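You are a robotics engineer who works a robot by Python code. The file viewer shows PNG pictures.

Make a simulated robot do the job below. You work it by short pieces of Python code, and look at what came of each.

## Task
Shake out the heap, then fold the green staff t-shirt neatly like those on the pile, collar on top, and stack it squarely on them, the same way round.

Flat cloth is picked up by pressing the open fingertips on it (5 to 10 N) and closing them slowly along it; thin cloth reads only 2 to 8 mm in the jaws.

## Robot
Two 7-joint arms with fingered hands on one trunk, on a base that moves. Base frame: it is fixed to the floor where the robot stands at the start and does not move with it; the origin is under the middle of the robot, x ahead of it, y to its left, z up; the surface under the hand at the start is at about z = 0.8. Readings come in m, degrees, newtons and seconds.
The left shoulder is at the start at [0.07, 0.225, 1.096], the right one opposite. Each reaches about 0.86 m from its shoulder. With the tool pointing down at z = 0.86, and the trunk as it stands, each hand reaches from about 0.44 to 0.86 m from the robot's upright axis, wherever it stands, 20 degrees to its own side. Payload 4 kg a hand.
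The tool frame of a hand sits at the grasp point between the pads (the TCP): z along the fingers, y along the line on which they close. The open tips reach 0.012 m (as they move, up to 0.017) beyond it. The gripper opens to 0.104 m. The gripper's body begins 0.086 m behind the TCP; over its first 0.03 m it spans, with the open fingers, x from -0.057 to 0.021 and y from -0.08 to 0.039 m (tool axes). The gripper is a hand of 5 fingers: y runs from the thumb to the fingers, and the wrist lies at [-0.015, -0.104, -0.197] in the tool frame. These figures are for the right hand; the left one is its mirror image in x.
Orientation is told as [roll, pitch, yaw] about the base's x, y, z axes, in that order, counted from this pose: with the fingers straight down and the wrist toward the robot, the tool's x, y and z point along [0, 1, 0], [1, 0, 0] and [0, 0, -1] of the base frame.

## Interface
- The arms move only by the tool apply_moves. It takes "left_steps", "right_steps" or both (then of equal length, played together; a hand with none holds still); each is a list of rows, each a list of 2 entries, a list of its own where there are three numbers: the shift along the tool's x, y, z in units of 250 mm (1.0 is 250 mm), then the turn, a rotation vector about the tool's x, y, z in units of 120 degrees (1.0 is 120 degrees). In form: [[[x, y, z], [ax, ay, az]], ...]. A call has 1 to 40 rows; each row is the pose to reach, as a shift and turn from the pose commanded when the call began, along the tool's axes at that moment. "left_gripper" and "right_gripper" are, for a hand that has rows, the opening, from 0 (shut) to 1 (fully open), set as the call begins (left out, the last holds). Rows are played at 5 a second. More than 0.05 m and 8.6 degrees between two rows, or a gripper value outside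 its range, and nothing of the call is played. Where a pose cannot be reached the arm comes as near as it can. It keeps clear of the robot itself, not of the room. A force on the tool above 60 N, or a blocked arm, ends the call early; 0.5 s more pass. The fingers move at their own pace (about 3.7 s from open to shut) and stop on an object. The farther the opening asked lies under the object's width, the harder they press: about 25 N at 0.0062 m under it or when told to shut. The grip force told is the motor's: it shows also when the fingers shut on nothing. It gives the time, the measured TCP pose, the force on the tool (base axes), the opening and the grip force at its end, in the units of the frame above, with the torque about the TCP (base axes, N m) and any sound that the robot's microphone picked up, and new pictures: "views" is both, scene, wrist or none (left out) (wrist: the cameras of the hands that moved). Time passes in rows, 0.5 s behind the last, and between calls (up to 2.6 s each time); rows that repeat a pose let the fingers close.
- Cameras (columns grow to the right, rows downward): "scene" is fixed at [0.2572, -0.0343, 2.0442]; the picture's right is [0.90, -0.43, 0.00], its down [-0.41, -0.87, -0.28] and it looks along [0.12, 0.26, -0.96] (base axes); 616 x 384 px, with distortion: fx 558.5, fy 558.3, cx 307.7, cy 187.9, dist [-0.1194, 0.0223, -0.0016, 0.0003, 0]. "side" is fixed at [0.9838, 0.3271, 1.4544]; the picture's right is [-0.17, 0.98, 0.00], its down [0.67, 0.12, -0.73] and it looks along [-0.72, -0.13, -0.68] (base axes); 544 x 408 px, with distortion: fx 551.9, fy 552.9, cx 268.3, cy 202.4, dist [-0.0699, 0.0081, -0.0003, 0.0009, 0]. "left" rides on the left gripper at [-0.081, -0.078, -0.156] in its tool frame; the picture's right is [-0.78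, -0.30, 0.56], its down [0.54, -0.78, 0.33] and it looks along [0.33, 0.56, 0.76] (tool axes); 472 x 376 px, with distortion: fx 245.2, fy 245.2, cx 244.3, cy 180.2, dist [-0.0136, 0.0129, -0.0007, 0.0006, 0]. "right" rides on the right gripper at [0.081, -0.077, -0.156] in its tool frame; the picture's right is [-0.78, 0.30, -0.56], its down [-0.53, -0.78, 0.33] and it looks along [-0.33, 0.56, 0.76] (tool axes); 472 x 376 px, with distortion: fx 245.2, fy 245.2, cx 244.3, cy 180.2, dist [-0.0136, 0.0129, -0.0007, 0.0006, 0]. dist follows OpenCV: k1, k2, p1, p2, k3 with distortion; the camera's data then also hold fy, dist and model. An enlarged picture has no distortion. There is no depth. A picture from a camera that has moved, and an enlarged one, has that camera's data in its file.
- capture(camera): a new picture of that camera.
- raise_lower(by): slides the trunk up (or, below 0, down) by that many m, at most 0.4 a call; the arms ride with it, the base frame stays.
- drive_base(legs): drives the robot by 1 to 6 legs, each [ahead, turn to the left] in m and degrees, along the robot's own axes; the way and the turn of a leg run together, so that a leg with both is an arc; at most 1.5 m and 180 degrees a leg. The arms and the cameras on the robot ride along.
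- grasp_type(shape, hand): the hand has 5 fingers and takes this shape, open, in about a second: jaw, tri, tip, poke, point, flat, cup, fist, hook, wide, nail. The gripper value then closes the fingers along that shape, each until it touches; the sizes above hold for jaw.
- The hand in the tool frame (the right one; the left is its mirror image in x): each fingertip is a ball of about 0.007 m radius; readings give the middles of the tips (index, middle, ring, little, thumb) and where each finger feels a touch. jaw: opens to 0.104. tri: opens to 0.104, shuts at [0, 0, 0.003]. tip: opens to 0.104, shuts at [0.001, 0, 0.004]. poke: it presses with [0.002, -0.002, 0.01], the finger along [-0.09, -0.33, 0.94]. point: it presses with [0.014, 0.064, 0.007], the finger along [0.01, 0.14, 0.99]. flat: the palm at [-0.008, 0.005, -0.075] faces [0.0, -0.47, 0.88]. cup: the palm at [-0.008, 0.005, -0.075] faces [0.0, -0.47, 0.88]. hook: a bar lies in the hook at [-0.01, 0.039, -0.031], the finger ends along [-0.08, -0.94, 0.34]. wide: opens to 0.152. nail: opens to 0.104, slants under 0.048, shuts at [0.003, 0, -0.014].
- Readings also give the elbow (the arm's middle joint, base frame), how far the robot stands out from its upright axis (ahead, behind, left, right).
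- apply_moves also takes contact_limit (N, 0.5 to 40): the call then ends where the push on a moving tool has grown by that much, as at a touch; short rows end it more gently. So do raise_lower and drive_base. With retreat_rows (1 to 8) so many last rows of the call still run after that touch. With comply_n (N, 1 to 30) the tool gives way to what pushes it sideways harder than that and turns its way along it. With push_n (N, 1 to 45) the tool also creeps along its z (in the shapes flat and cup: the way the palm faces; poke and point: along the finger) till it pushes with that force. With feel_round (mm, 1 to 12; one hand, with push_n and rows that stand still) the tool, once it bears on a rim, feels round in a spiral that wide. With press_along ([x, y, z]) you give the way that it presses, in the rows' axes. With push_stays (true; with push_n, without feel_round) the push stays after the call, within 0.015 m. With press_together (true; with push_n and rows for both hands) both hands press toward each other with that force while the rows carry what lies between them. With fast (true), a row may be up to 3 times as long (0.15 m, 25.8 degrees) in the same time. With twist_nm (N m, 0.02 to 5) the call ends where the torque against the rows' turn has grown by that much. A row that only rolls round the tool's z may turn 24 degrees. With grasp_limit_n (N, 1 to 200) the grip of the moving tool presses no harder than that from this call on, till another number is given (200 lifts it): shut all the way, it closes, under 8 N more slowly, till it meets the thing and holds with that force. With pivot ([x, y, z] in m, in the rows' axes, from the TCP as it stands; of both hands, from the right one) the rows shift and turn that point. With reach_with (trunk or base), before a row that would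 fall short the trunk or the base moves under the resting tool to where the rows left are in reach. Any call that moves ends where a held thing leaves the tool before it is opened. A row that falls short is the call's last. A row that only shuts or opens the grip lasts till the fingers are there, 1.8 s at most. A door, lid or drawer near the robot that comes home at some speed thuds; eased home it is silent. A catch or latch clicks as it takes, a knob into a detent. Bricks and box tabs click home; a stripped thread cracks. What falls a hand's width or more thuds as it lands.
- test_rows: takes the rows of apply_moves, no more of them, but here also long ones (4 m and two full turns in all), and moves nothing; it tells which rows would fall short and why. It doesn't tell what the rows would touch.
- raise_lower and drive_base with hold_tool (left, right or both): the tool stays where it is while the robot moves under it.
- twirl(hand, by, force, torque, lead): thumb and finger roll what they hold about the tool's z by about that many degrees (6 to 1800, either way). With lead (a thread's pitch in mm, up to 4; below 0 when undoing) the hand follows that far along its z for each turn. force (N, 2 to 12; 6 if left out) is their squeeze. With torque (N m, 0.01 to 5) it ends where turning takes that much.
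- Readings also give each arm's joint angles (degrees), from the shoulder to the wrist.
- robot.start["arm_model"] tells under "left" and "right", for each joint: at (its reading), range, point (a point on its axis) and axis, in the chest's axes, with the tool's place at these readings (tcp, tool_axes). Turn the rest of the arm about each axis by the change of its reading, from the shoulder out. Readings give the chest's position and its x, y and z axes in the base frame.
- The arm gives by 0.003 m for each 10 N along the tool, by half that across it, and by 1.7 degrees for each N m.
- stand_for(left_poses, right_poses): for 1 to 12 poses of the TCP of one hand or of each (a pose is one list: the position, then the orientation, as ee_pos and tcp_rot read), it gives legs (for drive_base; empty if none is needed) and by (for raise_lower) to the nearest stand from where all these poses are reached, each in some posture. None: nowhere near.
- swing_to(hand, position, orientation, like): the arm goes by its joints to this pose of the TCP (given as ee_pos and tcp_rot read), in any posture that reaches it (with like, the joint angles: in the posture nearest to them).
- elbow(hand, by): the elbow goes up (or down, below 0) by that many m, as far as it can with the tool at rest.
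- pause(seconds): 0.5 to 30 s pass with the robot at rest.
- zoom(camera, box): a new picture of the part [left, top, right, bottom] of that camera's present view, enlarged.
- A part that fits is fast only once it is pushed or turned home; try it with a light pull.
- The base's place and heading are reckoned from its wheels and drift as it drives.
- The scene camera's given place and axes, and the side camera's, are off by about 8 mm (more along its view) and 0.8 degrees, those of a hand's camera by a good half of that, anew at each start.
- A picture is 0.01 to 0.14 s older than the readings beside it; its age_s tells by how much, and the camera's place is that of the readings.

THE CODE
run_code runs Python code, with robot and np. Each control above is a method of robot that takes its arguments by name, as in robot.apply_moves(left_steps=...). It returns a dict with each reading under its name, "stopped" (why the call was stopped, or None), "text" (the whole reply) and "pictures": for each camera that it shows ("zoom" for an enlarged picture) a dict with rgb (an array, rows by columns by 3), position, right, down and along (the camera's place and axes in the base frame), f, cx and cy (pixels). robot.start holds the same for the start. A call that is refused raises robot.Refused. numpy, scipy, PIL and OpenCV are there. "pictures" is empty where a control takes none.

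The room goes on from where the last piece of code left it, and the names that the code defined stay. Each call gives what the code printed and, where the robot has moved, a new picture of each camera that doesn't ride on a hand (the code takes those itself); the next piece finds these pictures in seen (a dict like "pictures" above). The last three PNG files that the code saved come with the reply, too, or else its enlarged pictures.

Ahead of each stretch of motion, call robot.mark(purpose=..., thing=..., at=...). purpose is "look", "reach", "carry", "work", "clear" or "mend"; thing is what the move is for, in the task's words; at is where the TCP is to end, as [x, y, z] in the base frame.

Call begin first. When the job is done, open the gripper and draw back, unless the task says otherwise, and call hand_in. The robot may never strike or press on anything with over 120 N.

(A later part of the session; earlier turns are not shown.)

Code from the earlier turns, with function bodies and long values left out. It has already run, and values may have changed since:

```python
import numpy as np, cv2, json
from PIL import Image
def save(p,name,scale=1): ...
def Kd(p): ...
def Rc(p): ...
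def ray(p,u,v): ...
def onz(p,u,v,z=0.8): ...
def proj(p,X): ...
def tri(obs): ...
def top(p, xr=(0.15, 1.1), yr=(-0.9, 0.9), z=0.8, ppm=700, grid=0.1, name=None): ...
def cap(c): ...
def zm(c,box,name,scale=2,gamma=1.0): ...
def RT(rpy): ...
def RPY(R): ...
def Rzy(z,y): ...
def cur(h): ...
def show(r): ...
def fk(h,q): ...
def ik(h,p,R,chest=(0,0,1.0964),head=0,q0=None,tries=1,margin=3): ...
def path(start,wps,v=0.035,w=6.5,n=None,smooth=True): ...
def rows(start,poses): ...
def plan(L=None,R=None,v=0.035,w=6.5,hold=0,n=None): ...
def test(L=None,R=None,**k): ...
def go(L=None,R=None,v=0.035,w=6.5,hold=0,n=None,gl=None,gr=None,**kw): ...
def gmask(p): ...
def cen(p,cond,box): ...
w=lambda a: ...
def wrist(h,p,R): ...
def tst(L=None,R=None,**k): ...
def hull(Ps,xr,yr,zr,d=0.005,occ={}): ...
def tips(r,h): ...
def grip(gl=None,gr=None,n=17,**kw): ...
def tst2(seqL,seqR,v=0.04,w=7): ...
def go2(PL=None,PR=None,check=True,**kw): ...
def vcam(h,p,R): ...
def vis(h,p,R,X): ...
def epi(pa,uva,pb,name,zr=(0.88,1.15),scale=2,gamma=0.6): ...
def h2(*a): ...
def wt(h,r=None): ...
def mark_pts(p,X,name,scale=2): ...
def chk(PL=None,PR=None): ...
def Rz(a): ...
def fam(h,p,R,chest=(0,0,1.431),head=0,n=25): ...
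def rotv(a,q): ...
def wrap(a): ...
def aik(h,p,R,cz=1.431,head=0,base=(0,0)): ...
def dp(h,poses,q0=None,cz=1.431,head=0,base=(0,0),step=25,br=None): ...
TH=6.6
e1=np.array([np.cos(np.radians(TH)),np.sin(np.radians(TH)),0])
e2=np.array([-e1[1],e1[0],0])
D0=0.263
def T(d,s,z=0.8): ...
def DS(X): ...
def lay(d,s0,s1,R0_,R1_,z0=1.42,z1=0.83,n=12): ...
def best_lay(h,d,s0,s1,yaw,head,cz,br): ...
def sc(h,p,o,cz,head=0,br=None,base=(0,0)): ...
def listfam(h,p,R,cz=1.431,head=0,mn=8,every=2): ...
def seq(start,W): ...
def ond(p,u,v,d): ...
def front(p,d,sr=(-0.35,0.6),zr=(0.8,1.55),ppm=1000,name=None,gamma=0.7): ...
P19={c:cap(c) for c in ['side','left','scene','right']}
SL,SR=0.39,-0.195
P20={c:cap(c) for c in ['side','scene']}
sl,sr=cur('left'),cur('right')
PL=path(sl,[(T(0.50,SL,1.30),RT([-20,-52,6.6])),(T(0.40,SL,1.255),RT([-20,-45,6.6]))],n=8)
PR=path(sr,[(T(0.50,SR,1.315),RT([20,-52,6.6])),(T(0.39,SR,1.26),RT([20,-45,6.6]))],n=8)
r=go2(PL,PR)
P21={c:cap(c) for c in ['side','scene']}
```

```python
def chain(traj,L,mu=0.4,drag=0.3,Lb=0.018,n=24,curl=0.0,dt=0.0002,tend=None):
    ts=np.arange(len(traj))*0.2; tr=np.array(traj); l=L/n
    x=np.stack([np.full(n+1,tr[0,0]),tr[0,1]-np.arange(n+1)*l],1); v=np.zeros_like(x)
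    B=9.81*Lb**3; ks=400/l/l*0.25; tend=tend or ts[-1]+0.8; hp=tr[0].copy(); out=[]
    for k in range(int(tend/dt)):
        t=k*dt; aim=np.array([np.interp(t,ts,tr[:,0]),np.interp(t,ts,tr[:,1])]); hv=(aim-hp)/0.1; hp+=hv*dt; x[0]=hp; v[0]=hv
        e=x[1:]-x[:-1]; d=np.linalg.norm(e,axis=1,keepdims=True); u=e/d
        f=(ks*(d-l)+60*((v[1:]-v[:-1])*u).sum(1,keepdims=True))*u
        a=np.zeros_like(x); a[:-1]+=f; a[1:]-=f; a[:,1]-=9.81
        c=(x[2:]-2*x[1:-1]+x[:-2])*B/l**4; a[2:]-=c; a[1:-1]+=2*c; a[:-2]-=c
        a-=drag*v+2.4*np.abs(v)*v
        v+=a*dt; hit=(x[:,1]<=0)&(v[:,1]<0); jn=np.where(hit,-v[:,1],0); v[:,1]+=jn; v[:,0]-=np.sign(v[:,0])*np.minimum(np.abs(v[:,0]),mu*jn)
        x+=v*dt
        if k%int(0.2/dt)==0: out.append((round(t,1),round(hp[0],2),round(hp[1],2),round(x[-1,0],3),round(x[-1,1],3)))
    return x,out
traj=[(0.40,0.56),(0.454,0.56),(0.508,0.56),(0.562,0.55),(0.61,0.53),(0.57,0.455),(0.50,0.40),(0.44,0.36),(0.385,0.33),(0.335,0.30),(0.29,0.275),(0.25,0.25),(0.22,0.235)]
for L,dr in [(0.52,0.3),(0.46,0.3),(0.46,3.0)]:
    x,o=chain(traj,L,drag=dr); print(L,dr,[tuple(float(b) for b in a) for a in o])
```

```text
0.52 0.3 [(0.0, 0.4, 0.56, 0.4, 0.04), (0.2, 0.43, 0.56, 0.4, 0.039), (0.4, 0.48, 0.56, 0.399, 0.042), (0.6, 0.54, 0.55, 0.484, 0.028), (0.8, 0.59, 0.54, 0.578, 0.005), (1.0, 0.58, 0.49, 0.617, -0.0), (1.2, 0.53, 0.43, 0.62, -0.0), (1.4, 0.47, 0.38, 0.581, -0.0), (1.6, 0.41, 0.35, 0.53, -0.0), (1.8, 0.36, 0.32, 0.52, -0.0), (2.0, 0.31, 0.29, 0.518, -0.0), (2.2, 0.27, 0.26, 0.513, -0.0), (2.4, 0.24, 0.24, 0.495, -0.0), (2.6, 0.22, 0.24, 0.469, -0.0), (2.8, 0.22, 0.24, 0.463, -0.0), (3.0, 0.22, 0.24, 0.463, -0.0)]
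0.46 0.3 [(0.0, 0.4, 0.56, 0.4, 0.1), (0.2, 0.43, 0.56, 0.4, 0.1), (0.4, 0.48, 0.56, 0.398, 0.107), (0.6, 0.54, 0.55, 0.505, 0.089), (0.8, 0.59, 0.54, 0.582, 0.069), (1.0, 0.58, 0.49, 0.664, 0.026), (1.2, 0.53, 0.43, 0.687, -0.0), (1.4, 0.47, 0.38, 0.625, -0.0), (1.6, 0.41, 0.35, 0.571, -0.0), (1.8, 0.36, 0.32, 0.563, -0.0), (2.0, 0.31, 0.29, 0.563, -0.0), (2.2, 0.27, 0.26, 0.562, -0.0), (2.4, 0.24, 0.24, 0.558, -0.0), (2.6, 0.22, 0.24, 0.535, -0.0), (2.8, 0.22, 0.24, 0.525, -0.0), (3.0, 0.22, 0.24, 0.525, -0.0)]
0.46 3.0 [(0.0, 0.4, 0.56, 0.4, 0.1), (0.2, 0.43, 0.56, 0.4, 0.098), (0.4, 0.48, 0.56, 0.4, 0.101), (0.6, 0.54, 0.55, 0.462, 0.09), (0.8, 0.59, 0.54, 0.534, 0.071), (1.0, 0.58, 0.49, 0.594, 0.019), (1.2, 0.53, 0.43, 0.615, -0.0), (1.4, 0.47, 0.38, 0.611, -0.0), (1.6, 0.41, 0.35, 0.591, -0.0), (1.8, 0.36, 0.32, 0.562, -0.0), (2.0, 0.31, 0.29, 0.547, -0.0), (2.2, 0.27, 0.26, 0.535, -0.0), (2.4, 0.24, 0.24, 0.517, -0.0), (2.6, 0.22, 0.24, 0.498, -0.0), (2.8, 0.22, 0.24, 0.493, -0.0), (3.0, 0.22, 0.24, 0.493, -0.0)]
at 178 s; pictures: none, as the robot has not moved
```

```python
traj=[(0.40,0.62),(0.454,0.62),(0.508,0.62),(0.562,0.61),(0.605,0.57),(0.57,0.465),(0.51,0.40),(0.45,0.36),(0.395,0.33),(0.35,0.305),(0.31,0.285),(0.28,0.27)]
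for L,dr in [(0.53,0.3),(0.45,0.3),(0.53,3.0),(0.45,3.0)]:
    x,o=chain(traj,L,drag=dr); print(L,dr,[tuple(float(b) for b in a[3:]) for a in o[3::2]])
sl,sr=cur('left'),cur('right')
RL=RT([-20,-50,6.6]);RR=RT([20,-50,6.6]); RL2=RT([-20,-58,6.6]);RR2=RT([20,-58,6.6])
PL=path(sl,[(T(0.40,SL,1.42),RL)],n=5); PR=path(sr,[(T(0.40,SR,1.42),RR)],n=5)
PL+=[PL[-1]]*2;PR+=[PR[-1]]*2
pit=[-50,-52,-54,-56,-58,-56,-52,-48,-44,-40,-37,-35]
for k,((d,h),pt) in enumerate(zip(traj,pit)):
    off=0.035*min(1,max(0,(k-4)/6))
    PL.append((T(d,SL,0.8+h),RT([-20,pt,6.6]))); PR.append((T(d-off,SR,0.8+h),RT([20,pt,6.6])))
robot.mark(purpose='mend',thing='green t-shirt, throw out again so the far edge trails',at=T(0.28,SL,1.07).tolist())
r=go2(PL,PR,fast=True)
P22={c:cap(c) for c in ['side','scene']}
zc=zm('scene',[250,0,616,384],'z2.png',2,0.7)
```

```text
0.53 0.3 [(0.48, 0.075), (0.624, -0.0), (0.597, -0.0), (0.549, -0.0), (0.531, -0.0), (0.501, -0.0)]
0.45 0.3 [(0.507, 0.156), (0.662, 0.06), (0.614, -0.0), (0.56, -0.0), (0.556, -0.0), (0.547, -0.0)]
0.53 3.0 [(0.448, 0.077), (0.57, -0.0), (0.572, -0.0), (0.561, -0.0), (0.539, -0.0), (0.509, -0.0)]
0.45 3.0 [(0.464, 0.159), (0.591, 0.054), (0.615, -0.0), (0.56, -0.0), (0.532, -0.0), (0.506, -0.0)]
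t 183.3 stopped: None
  left [0.4941, 0.4475, 1.0702] [-20.3, -34.6, 6.8] F [1.6, -1.3, 0.8] open 0.0 grip 25.0 q [-12.9, 32.5, 36.0, 111.7, 73.0, -48.4, -15.7]
  right [0.5265, -0.1346, 1.0702] [20.4, -35.1, 6.0] F [-0.3, 0.2, -2.6] open 0.0 grip 25.1 q [2.6, 25.8, -12.9, 128.0, 21.2, -46.7, 25.4]
  base [-0.0001, -0.0002, -0.1] chest [0.0007, 0.0003, 1.3113]
at 183 s; pictures: scene, side, z2.png
```

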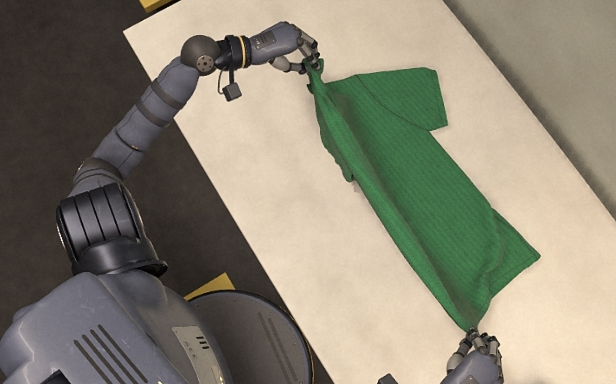

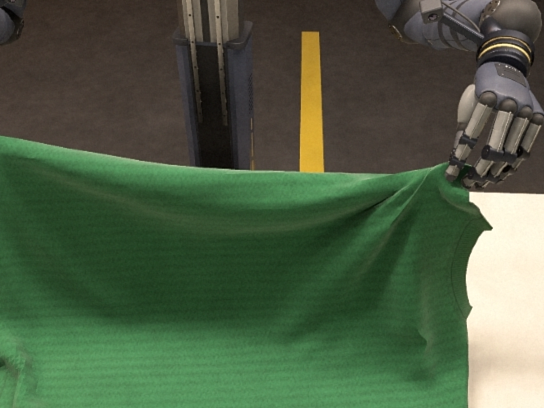

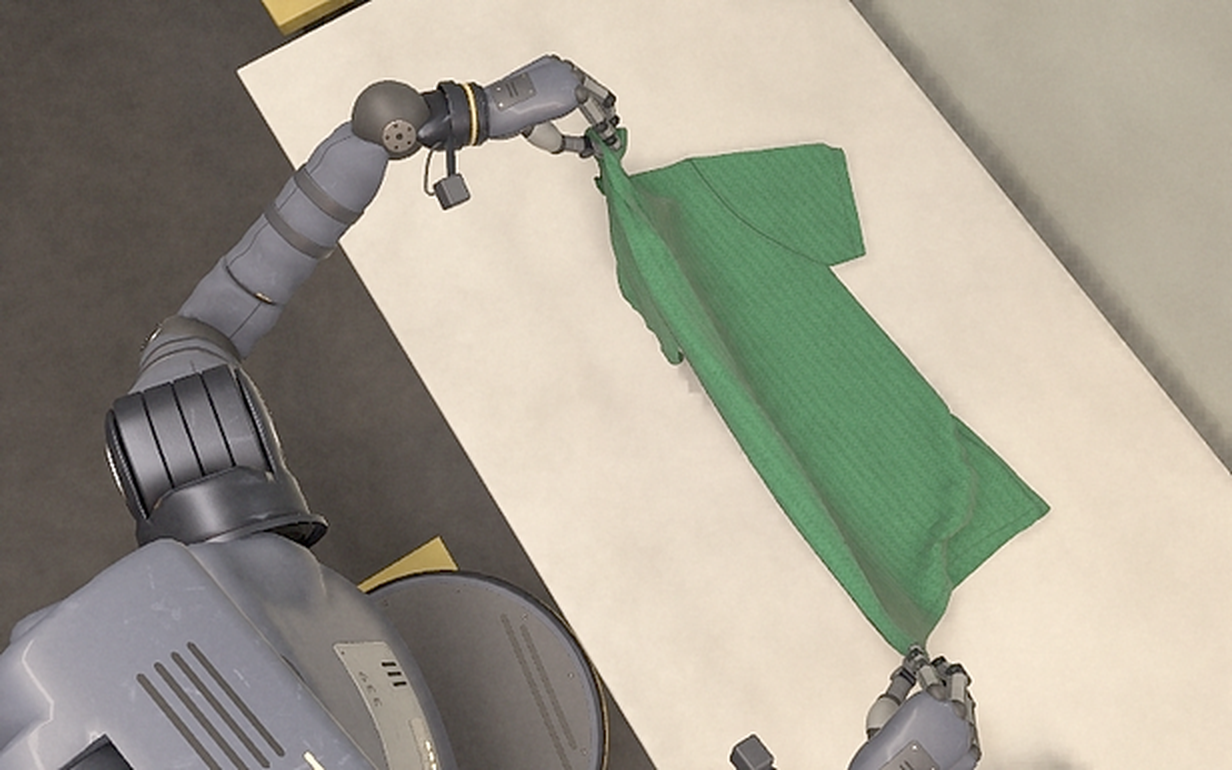

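```python
def tt(p,dr=(-0.08,0.78),sr=(-0.35,0.62),z=0.802,ppm=1100,grid=0.1,name=None,gamma=0.75,pts=None):
    W=int((sr[1]-sr[0])*ppm);H=int((dr[1]-dr[0])*ppm)
    ss=sr[1]-(np.arange(W)+.5)/ppm; ds=dr[1]-(np.arange(H)+.5)/ppm; Sg,Dg=np.meshgrid(ss,ds)
    X=(Dg.ravel()[:,None]+D0)*e1+Sg.ravel()[:,None]*e2+np.array([0,0,z])
    uv=proj(p,X).reshape(H,W,2).astype(np.float32)
    im=cv2.remap(((np.asarray(p['rgb'])/255.)**gamma*255).astype(np.uint8),uv[...,0],uv[...,1],cv2.INTER_CUBIC); ov=im.copy()
    if grid:
        for d in np.arange(np.ceil(dr[0]/grid)*grid,dr[1],grid): v=int(round((dr[1]-d)*ppm)); cv2.line(ov,(0,v),(W,v),(0,120,255),1)
        for s in np.arange(np.ceil(sr[0]/grid)*grid,sr[1],grid): u=int(round((sr[1]-s)*ppm)); cv2.line(ov,(u,0),(u,H),(0,120,255),1)
        im=cv2.addWeighted(ov,0.3,im,0.7,0)
        for d in np.arange(np.ceil(dr[0]/grid)*grid,dr[1],grid): cv2.putText(im,'%.2f'%d,(2,int((dr[1]-d)*ppm)-2),0,0.42,(255,0,0),1)
        for s in np.arange(np.ceil(sr[0]/grid)*grid,sr[1],grid): cv2.putText(im,'%.2f'%s,(int((sr[1]-s)*ppm)+2,13),0,0.42,(255,0,0),1)
    if pts is not None:
        for q in pts: cv2.drawMarker(im,(int((sr[1]-q[1])*ppm),int((dr[1]-q[0])*ppm)),(255,0,255),cv2.MARKER_CROSS,12,1)
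    if name: Image.fromarray(im).save(name)
    return im
def zraw(c,box): return robot.zoom(camera=c,box=box)['pictures']['zoom']
tt(zc,name='a.png')
zs=zm('side',[0,120,200,408],'z1.png',2,0.55)
save(cap('left'),'b.png',2)
```

```text
at 185 s; pictures: a.png, z1.png, b.png
```

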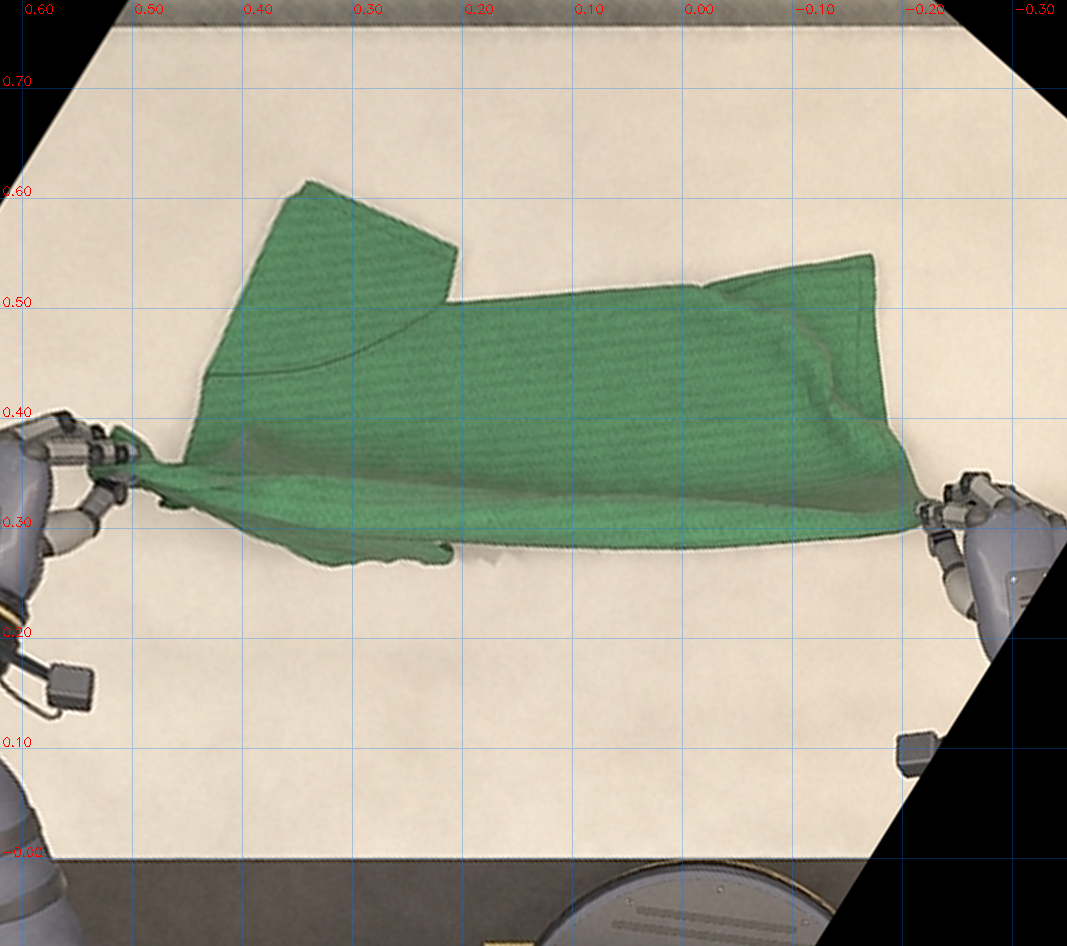

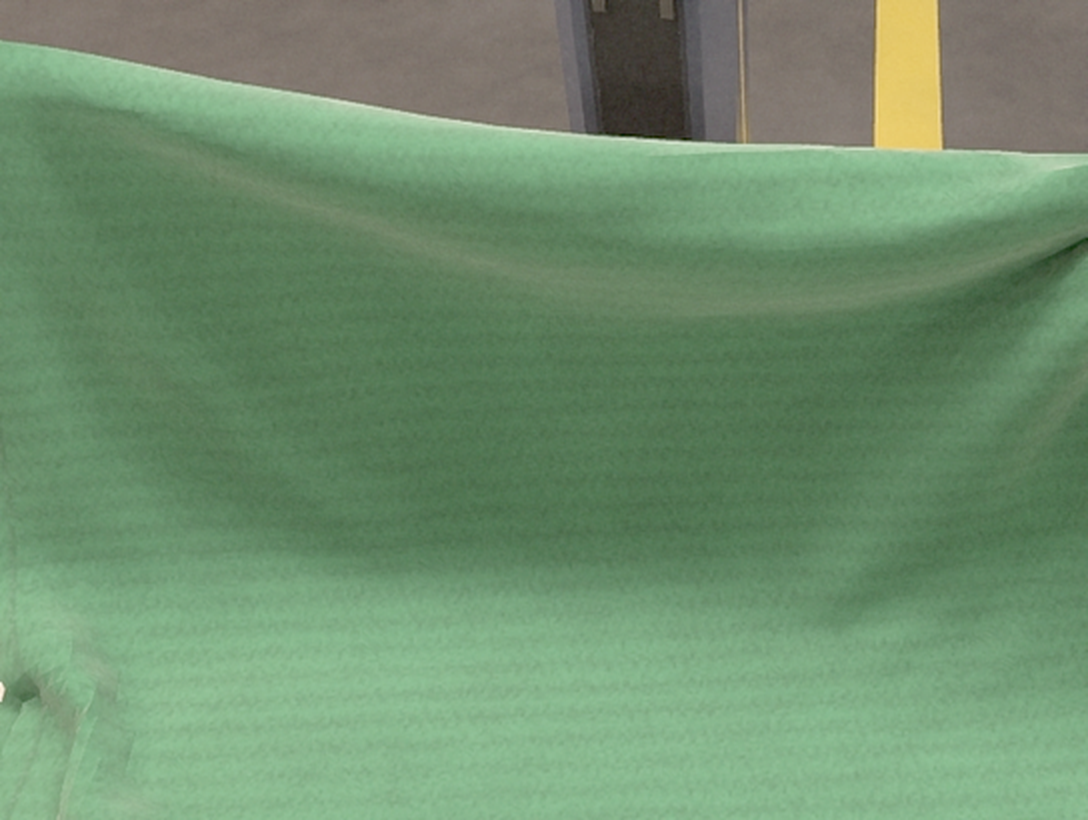

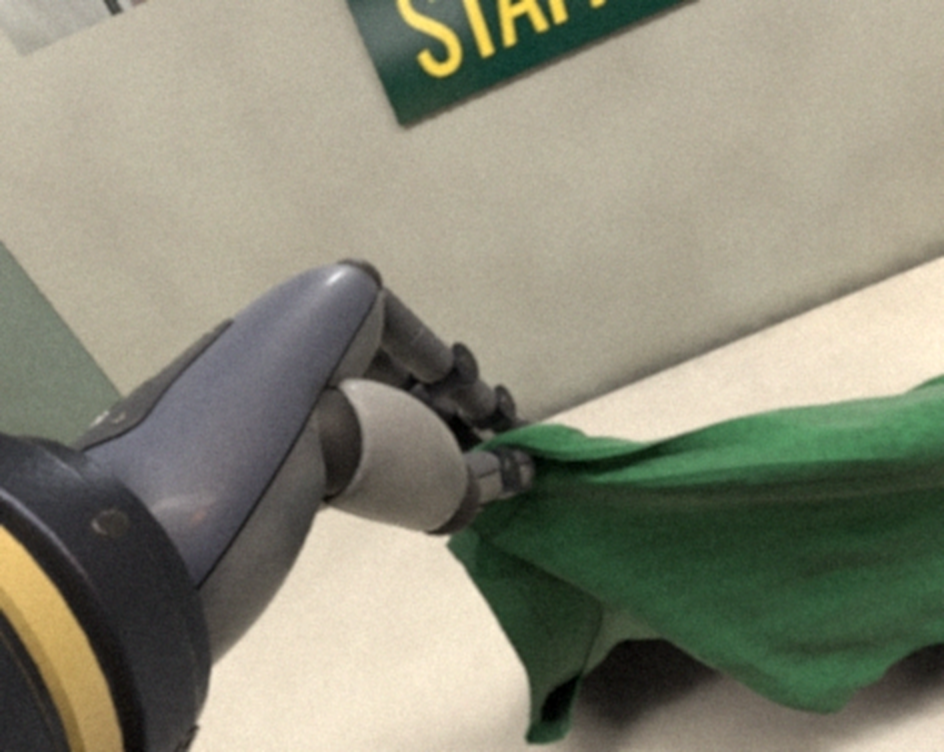

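```python
lc=cap('left'); zc=zm('scene',[290,50,410,210],'z2.png',2,0.7)
zl=zm('left',[230,200,472,376],'z1.png',2,0.55)
for uv in [(415,355),(470,325),(325,320),(275,368)]:
    print(uv,[ond(lc,*uv,d).round(3).tolist() for d in (0.22,0.25,0.28)])
epi(lc,[(415,355),(470,325),(325,320),(275,368)],zc,'e1.png',zr=(0.8,1.1))
```

```text
(415, 355) [[0.22, 0.312, 0.961], [0.25, 0.296, 0.899], [0.28, 0.28, 0.838]]
(470, 325) [[0.22, 0.273, 0.972], [0.25, 0.246, 0.914], [0.28, 0.219, 0.856]]
(325, 320) [[0.22, 0.36, 1.025], [0.25, 0.359, 0.983], [0.28, 0.357, 0.94]]
(275, 368) [[0.22, 0.402, 0.999], [0.25, 0.413, 0.949], [0.28, 0.424, 0.899]]
at 185 s; pictures: z2.png, z1.png, e1.png
```

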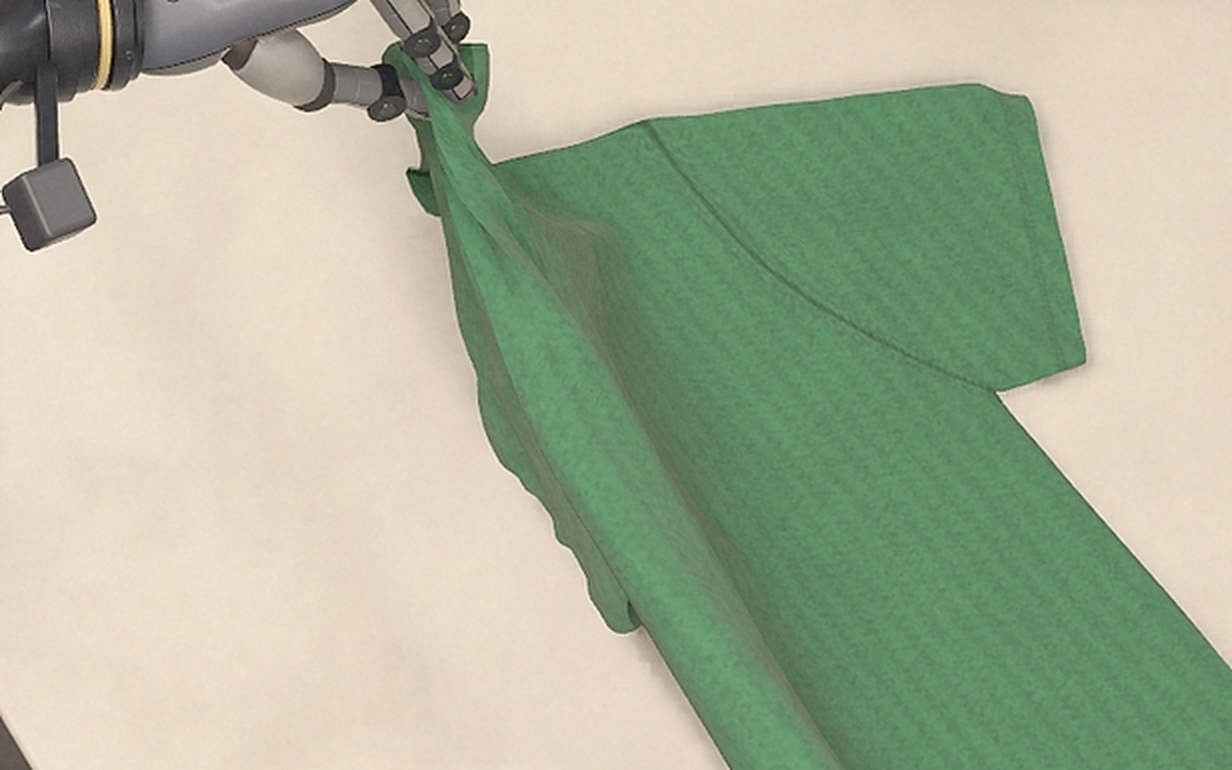

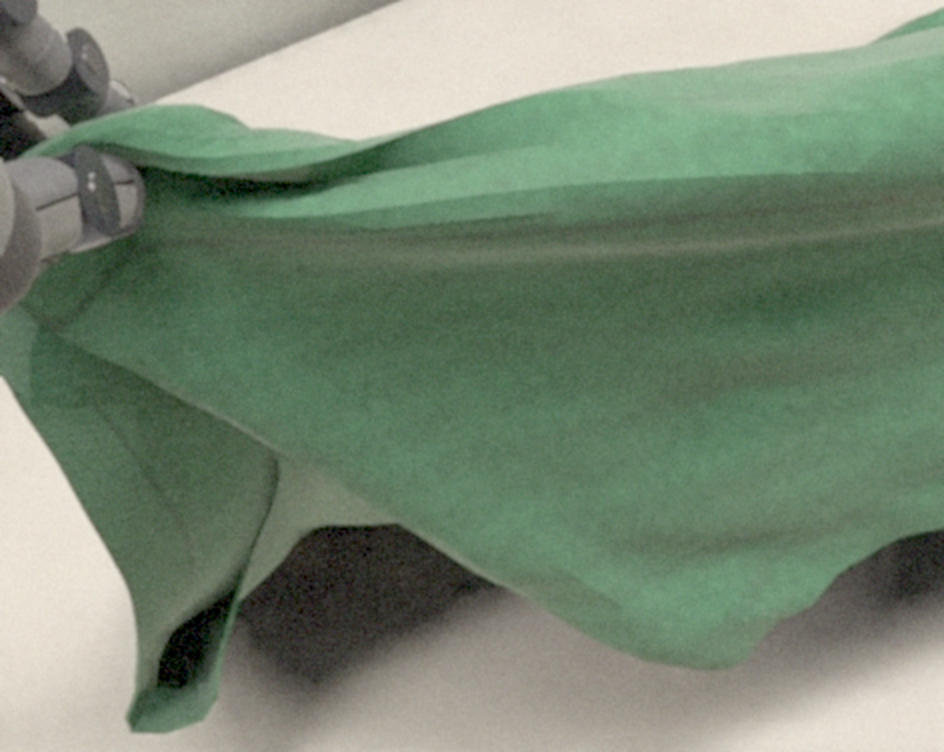

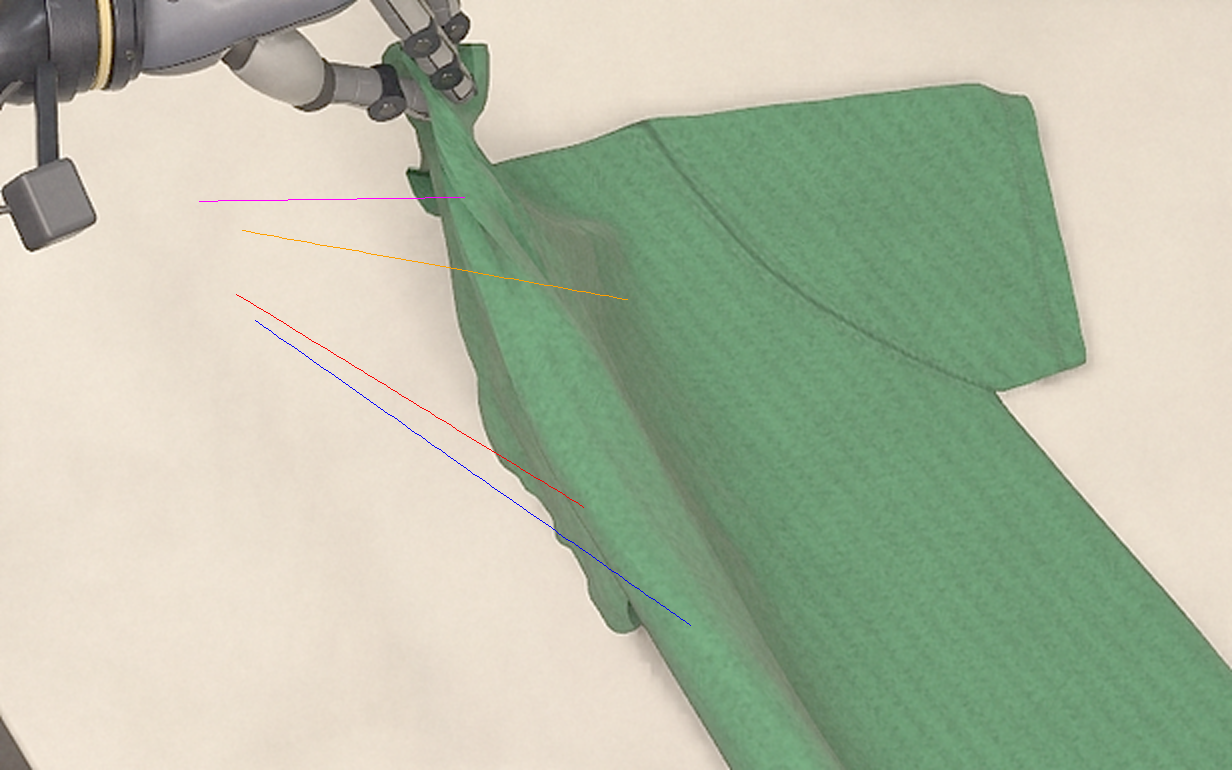

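```python
sl,sr=cur('left'),cur('right')
def oL(p,r=-20): return RT([r,p,6.6])
def oR(p,r=20): return RT([r,p,6.6])
PL=path(sl,[(T(0.21,SL,1.035),oL(-28)),(T(0.155,SL,0.995),oL(-22))],n=6)
PR=path(sr,[(T(0.16,SR,1.03),oR(-25)),(T(0.09,SR+0.003,0.985),oR(-15))],n=6)
robot.mark(purpose='work',thing='green t-shirt, lay flat on its front',at=T(0.155,SL,0.995).tolist())
r=go2(PL,PR)
zc=zm('scene',[220,20,600,384],'z2.png',2,0.7); tt(zc,name='a.png')
save(cap('left'),'b.png',2)
```

```text
t 187.5 stopped: None
  left [0.3704, 0.4362, 0.9941] [-19.9, -22.4, 6.6] F [-0.1, -1.2, -0.8] open 0.0 grip 24.7 q [-33.2, 23.9, 45.4, 119.9, 77.8, -53.4, -20.5]
  right [0.3732, -0.1513, 0.9848] [19.9, -14.8, 6.6] F [0.2, 1.1, -1.8] open 0.0 grip 25.1 q [-23.2, 31.7, -8.0, 142.3, 21.3, -54.9, 29.8]
  base [-0.0001, -0.0002, -0.1] chest [0.0006, 0.0003, 1.3113]
at 189 s; pictures: scene, side, z2.png, a.png, b.png
```

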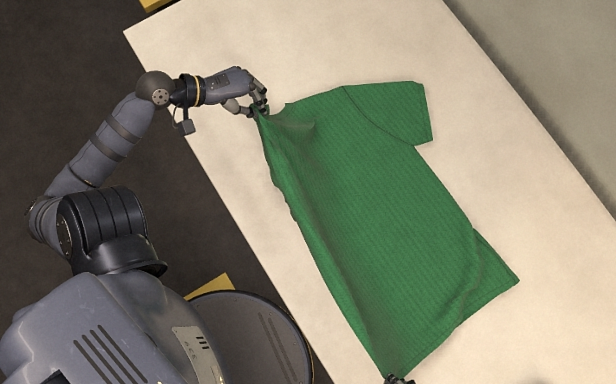

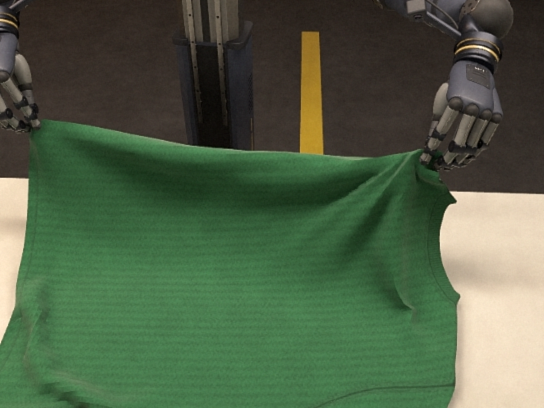

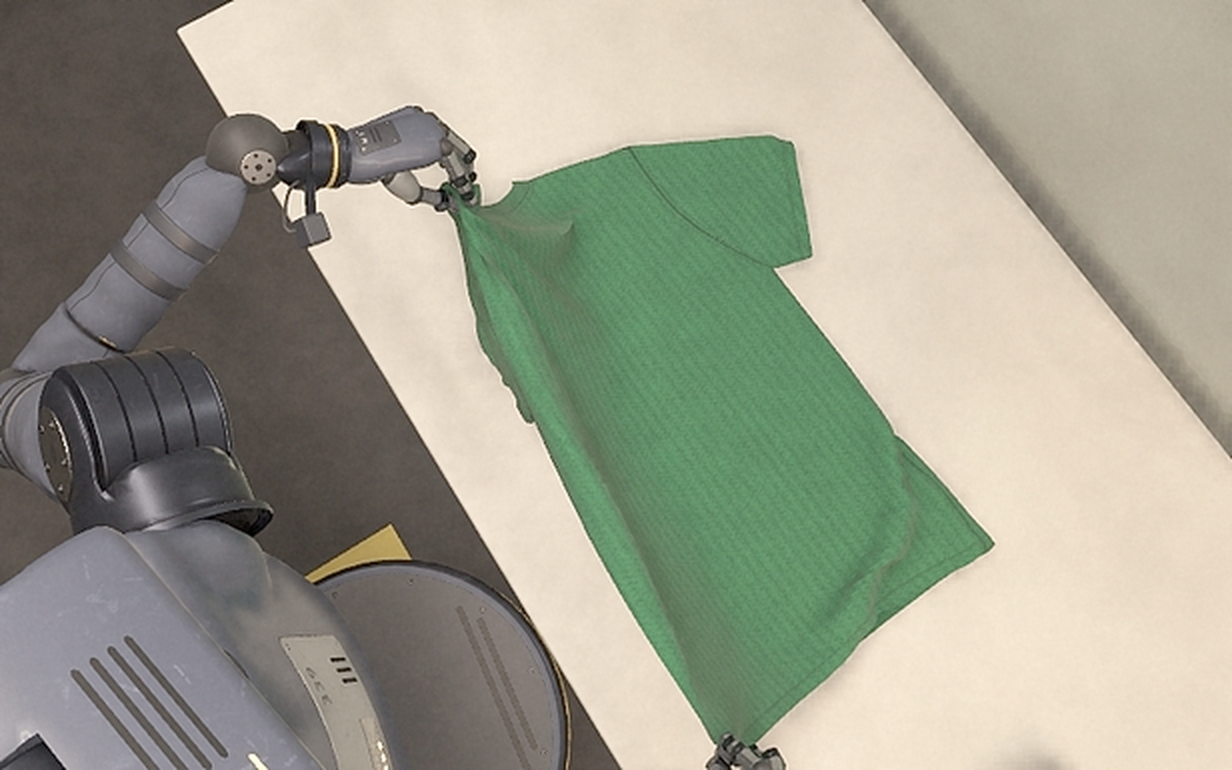

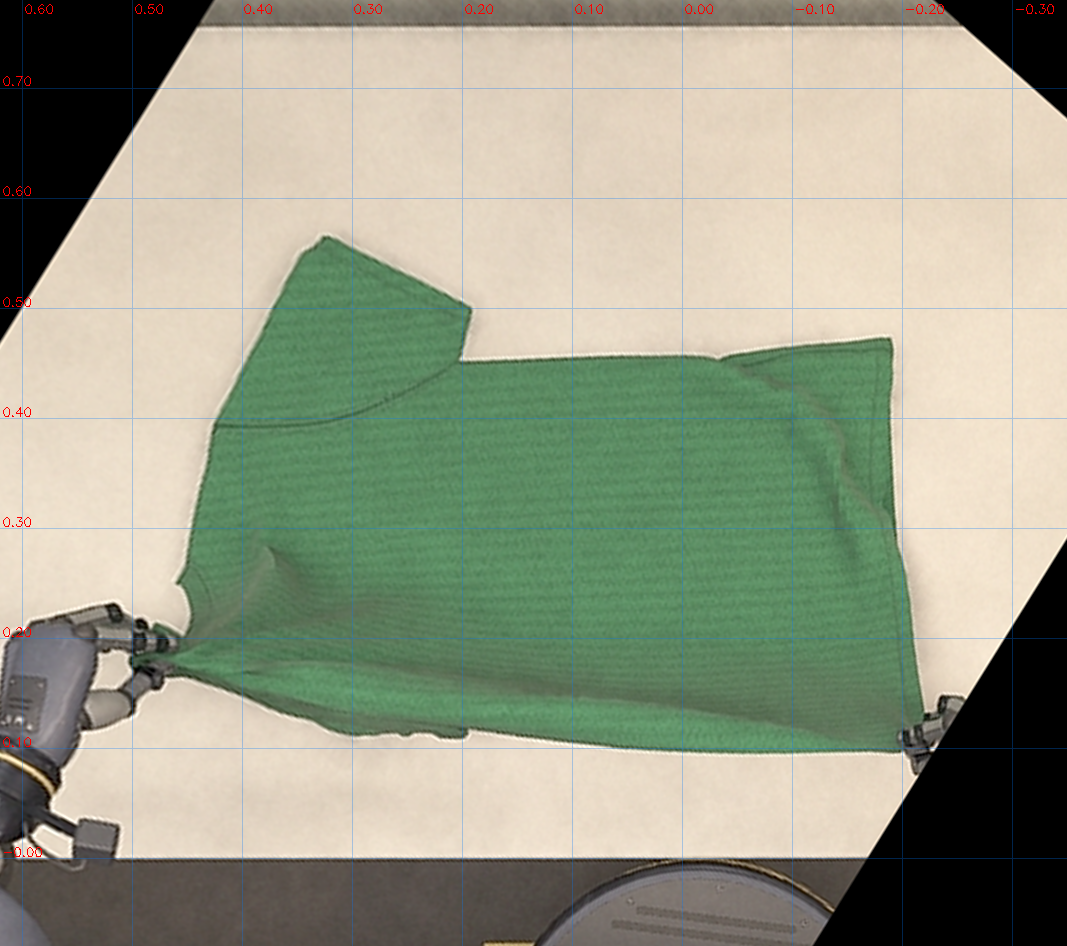

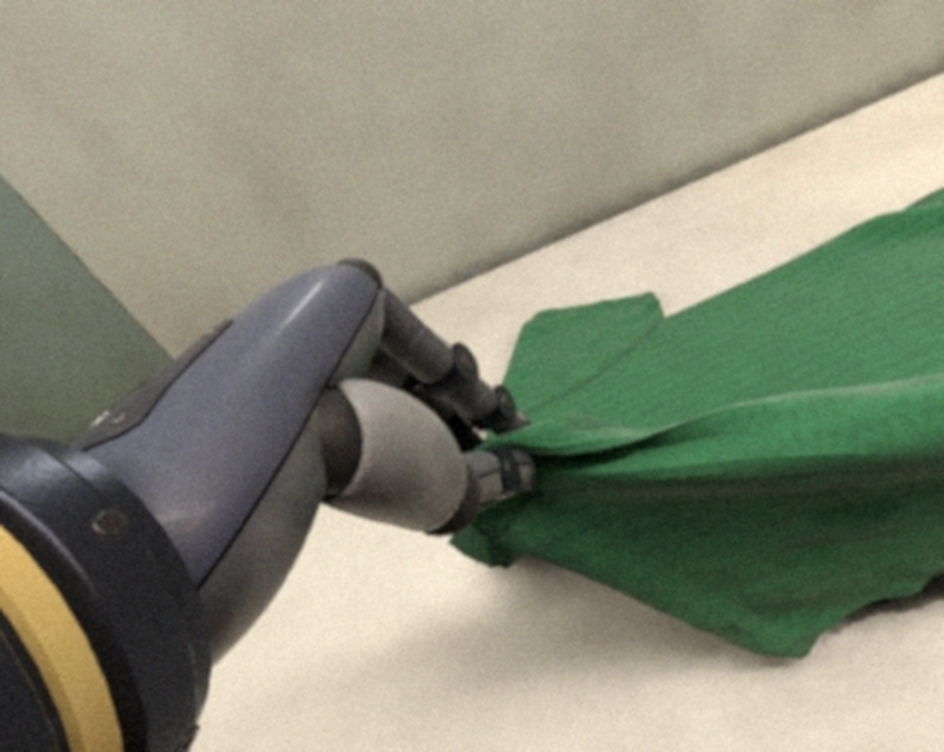

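```python
sl,sr=cur('left'),cur('right')
PL=path(sl,[(T(0.175,SL,0.965),oL(-18)),(T(0.235,SL,0.905),oL(-10,-15)),(T(0.275,SL,0.85),oL(-5,-12))],n=9)
PR=path(sr,[(T(0.11,SR+0.005,0.965),oR(-10)),(T(0.155,SR+0.01,0.92),oR(-5,15)),(T(0.185,SR+0.012,0.875),oR(0,12))],n=9)
print([round(float(np.linalg.norm(a[0]-b[0])),3) for a,b in zip(PL,PR)])
r=go2(PL,PR)
zc=zm('scene',[220,20,600,384],'z2.png',2,0.7); tt(zc,name='a.png')
save(cap('left'),'b.png',2)
```

```text
[0.585, 0.583, 0.582, 0.581, 0.581, 0.58, 0.58, 0.58, 0.581]
t 191.0 stopped: None
  left [0.4894, 0.4492, 0.8504] [-12.2, -4.7, 6.9] F [1.7, -1.0, -2.3] open 0.0 grip 25.5 q [-4.9, 31.6, 16.4, 89.0, 50.3, -53.2, -9.7]
  right [0.4667, -0.1294, 0.8751] [12.1, 0.0, 6.8] F [0.0, 1.9, -0.3] open 0.0 grip 24.8 q [2.2, 21.9, -22.8, 112.7, 16.9, -66.5, 27.1]
  base [-0.0001, -0.0002, -0.1] chest [0.0006, 0.0003, 1.3112]
at 191 s; pictures: scene, side, z2.png, a.png, b.png
```

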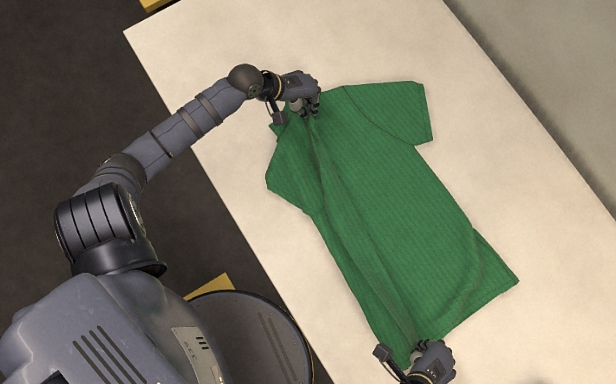

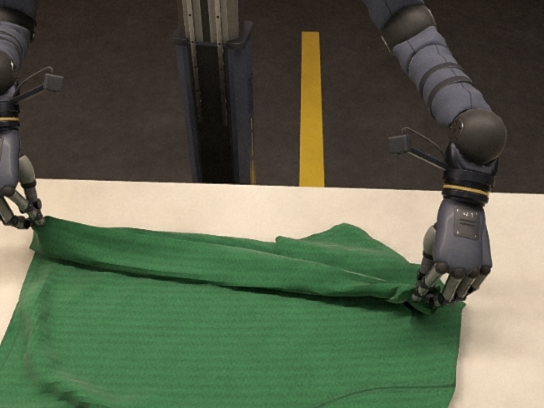

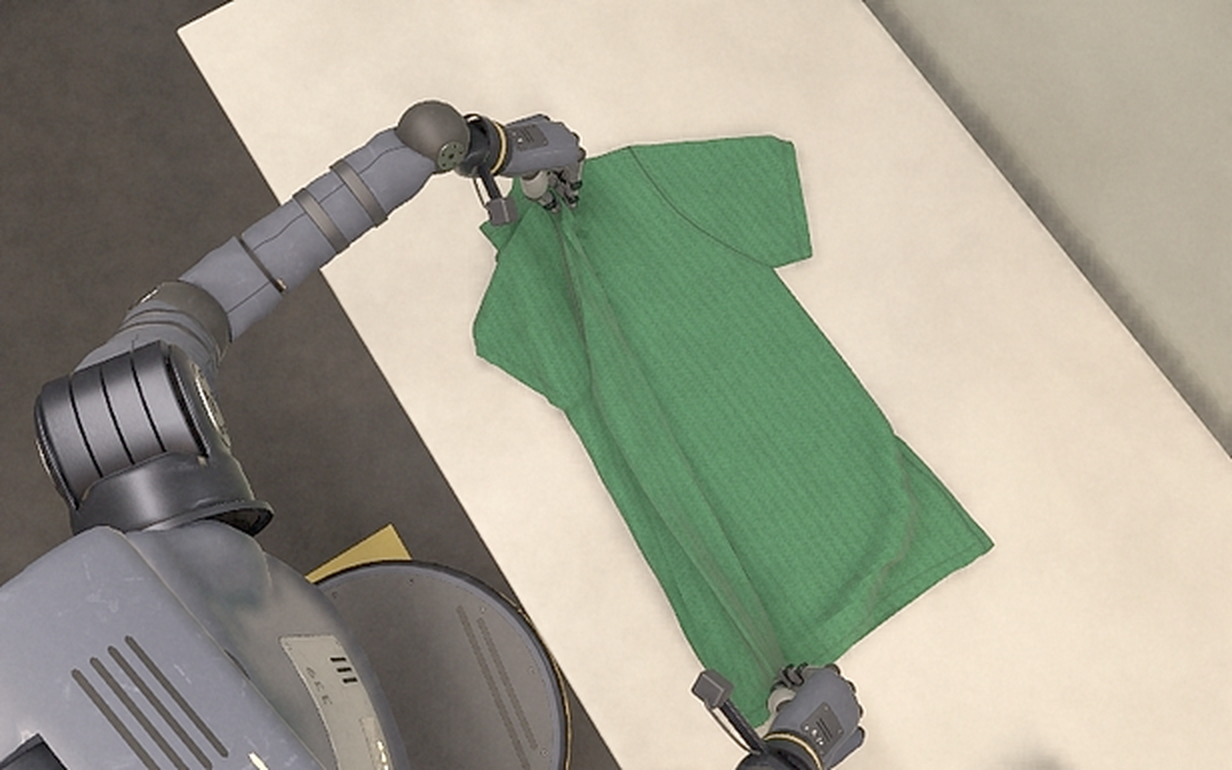

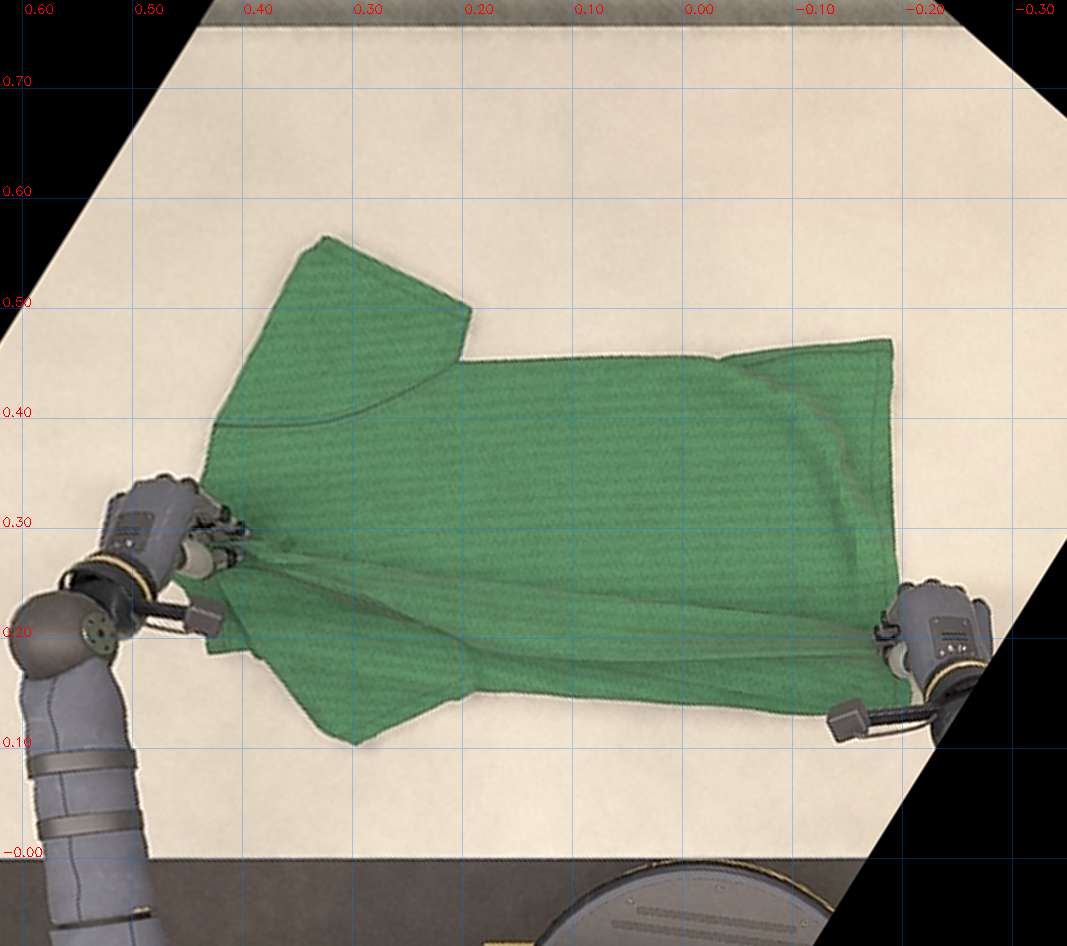

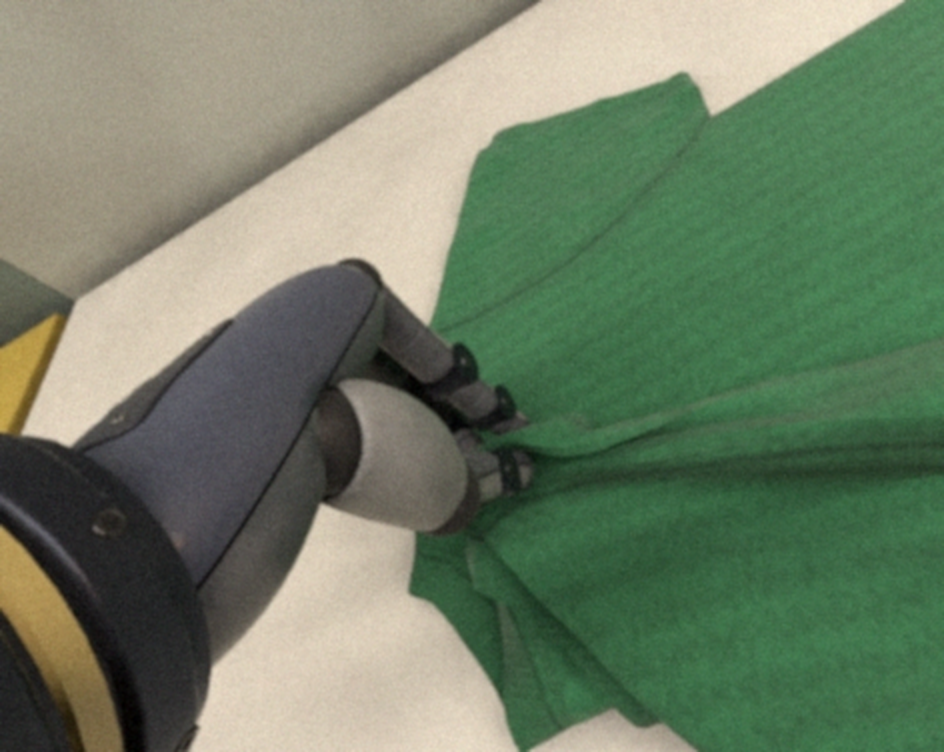

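```python
sl=cur('left')
Rp=RT([0,0.6,TH+18])
PL=[sl]*4+path(sl,[(T(0.27,0.40,0.90),oL(-3,-8)),(T(0.19,0.33,0.91),RT([-3,0,TH+10])),(T(0.122,0.28,0.875),Rp)],n=9)
robot.mark(purpose='reach',thing='near sleeve cuff of the green t-shirt',at=T(0.122,0.28,0.813).tolist())
r=go2(PL=PL,gl=0.41)
zc=zm('scene',[220,60,400,240],'z2.png',2,0.7)
zs=zm('side',[250,190,490,360],'z1.png',2,0.6)
tt(zs,dr=(0.03,0.33),sr=(0.12,0.5),ppm=2600,grid=0.02,name='a.png')
save(cap('left'),'b.png',2)
```

```text
t 195.2 stopped: None
  left [0.3491, 0.3226, 0.8738] [0.1, 0.6, 24.6] F [1.5, 0.0, 1.2] open 0.0437 grip 0.1 q [-26.5, 12.8, 7.8, 130.2, -1.1, -71.7, 27.6]
  right [0.4666, -0.1294, 0.8754] [12.1, -0.1, 6.8] F [0.1, 2.0, -0.4] open 0.0 grip 24.5 q [2.1, 21.9, -22.8, 112.8, 16.8, -66.4, 27.1]
  base [-0.0001, -0.0002, -0.1] chest [0.0006, 0.0005, 1.3112]
at 195 s; pictures: scene, side, z1.png, a.png, b.png
```

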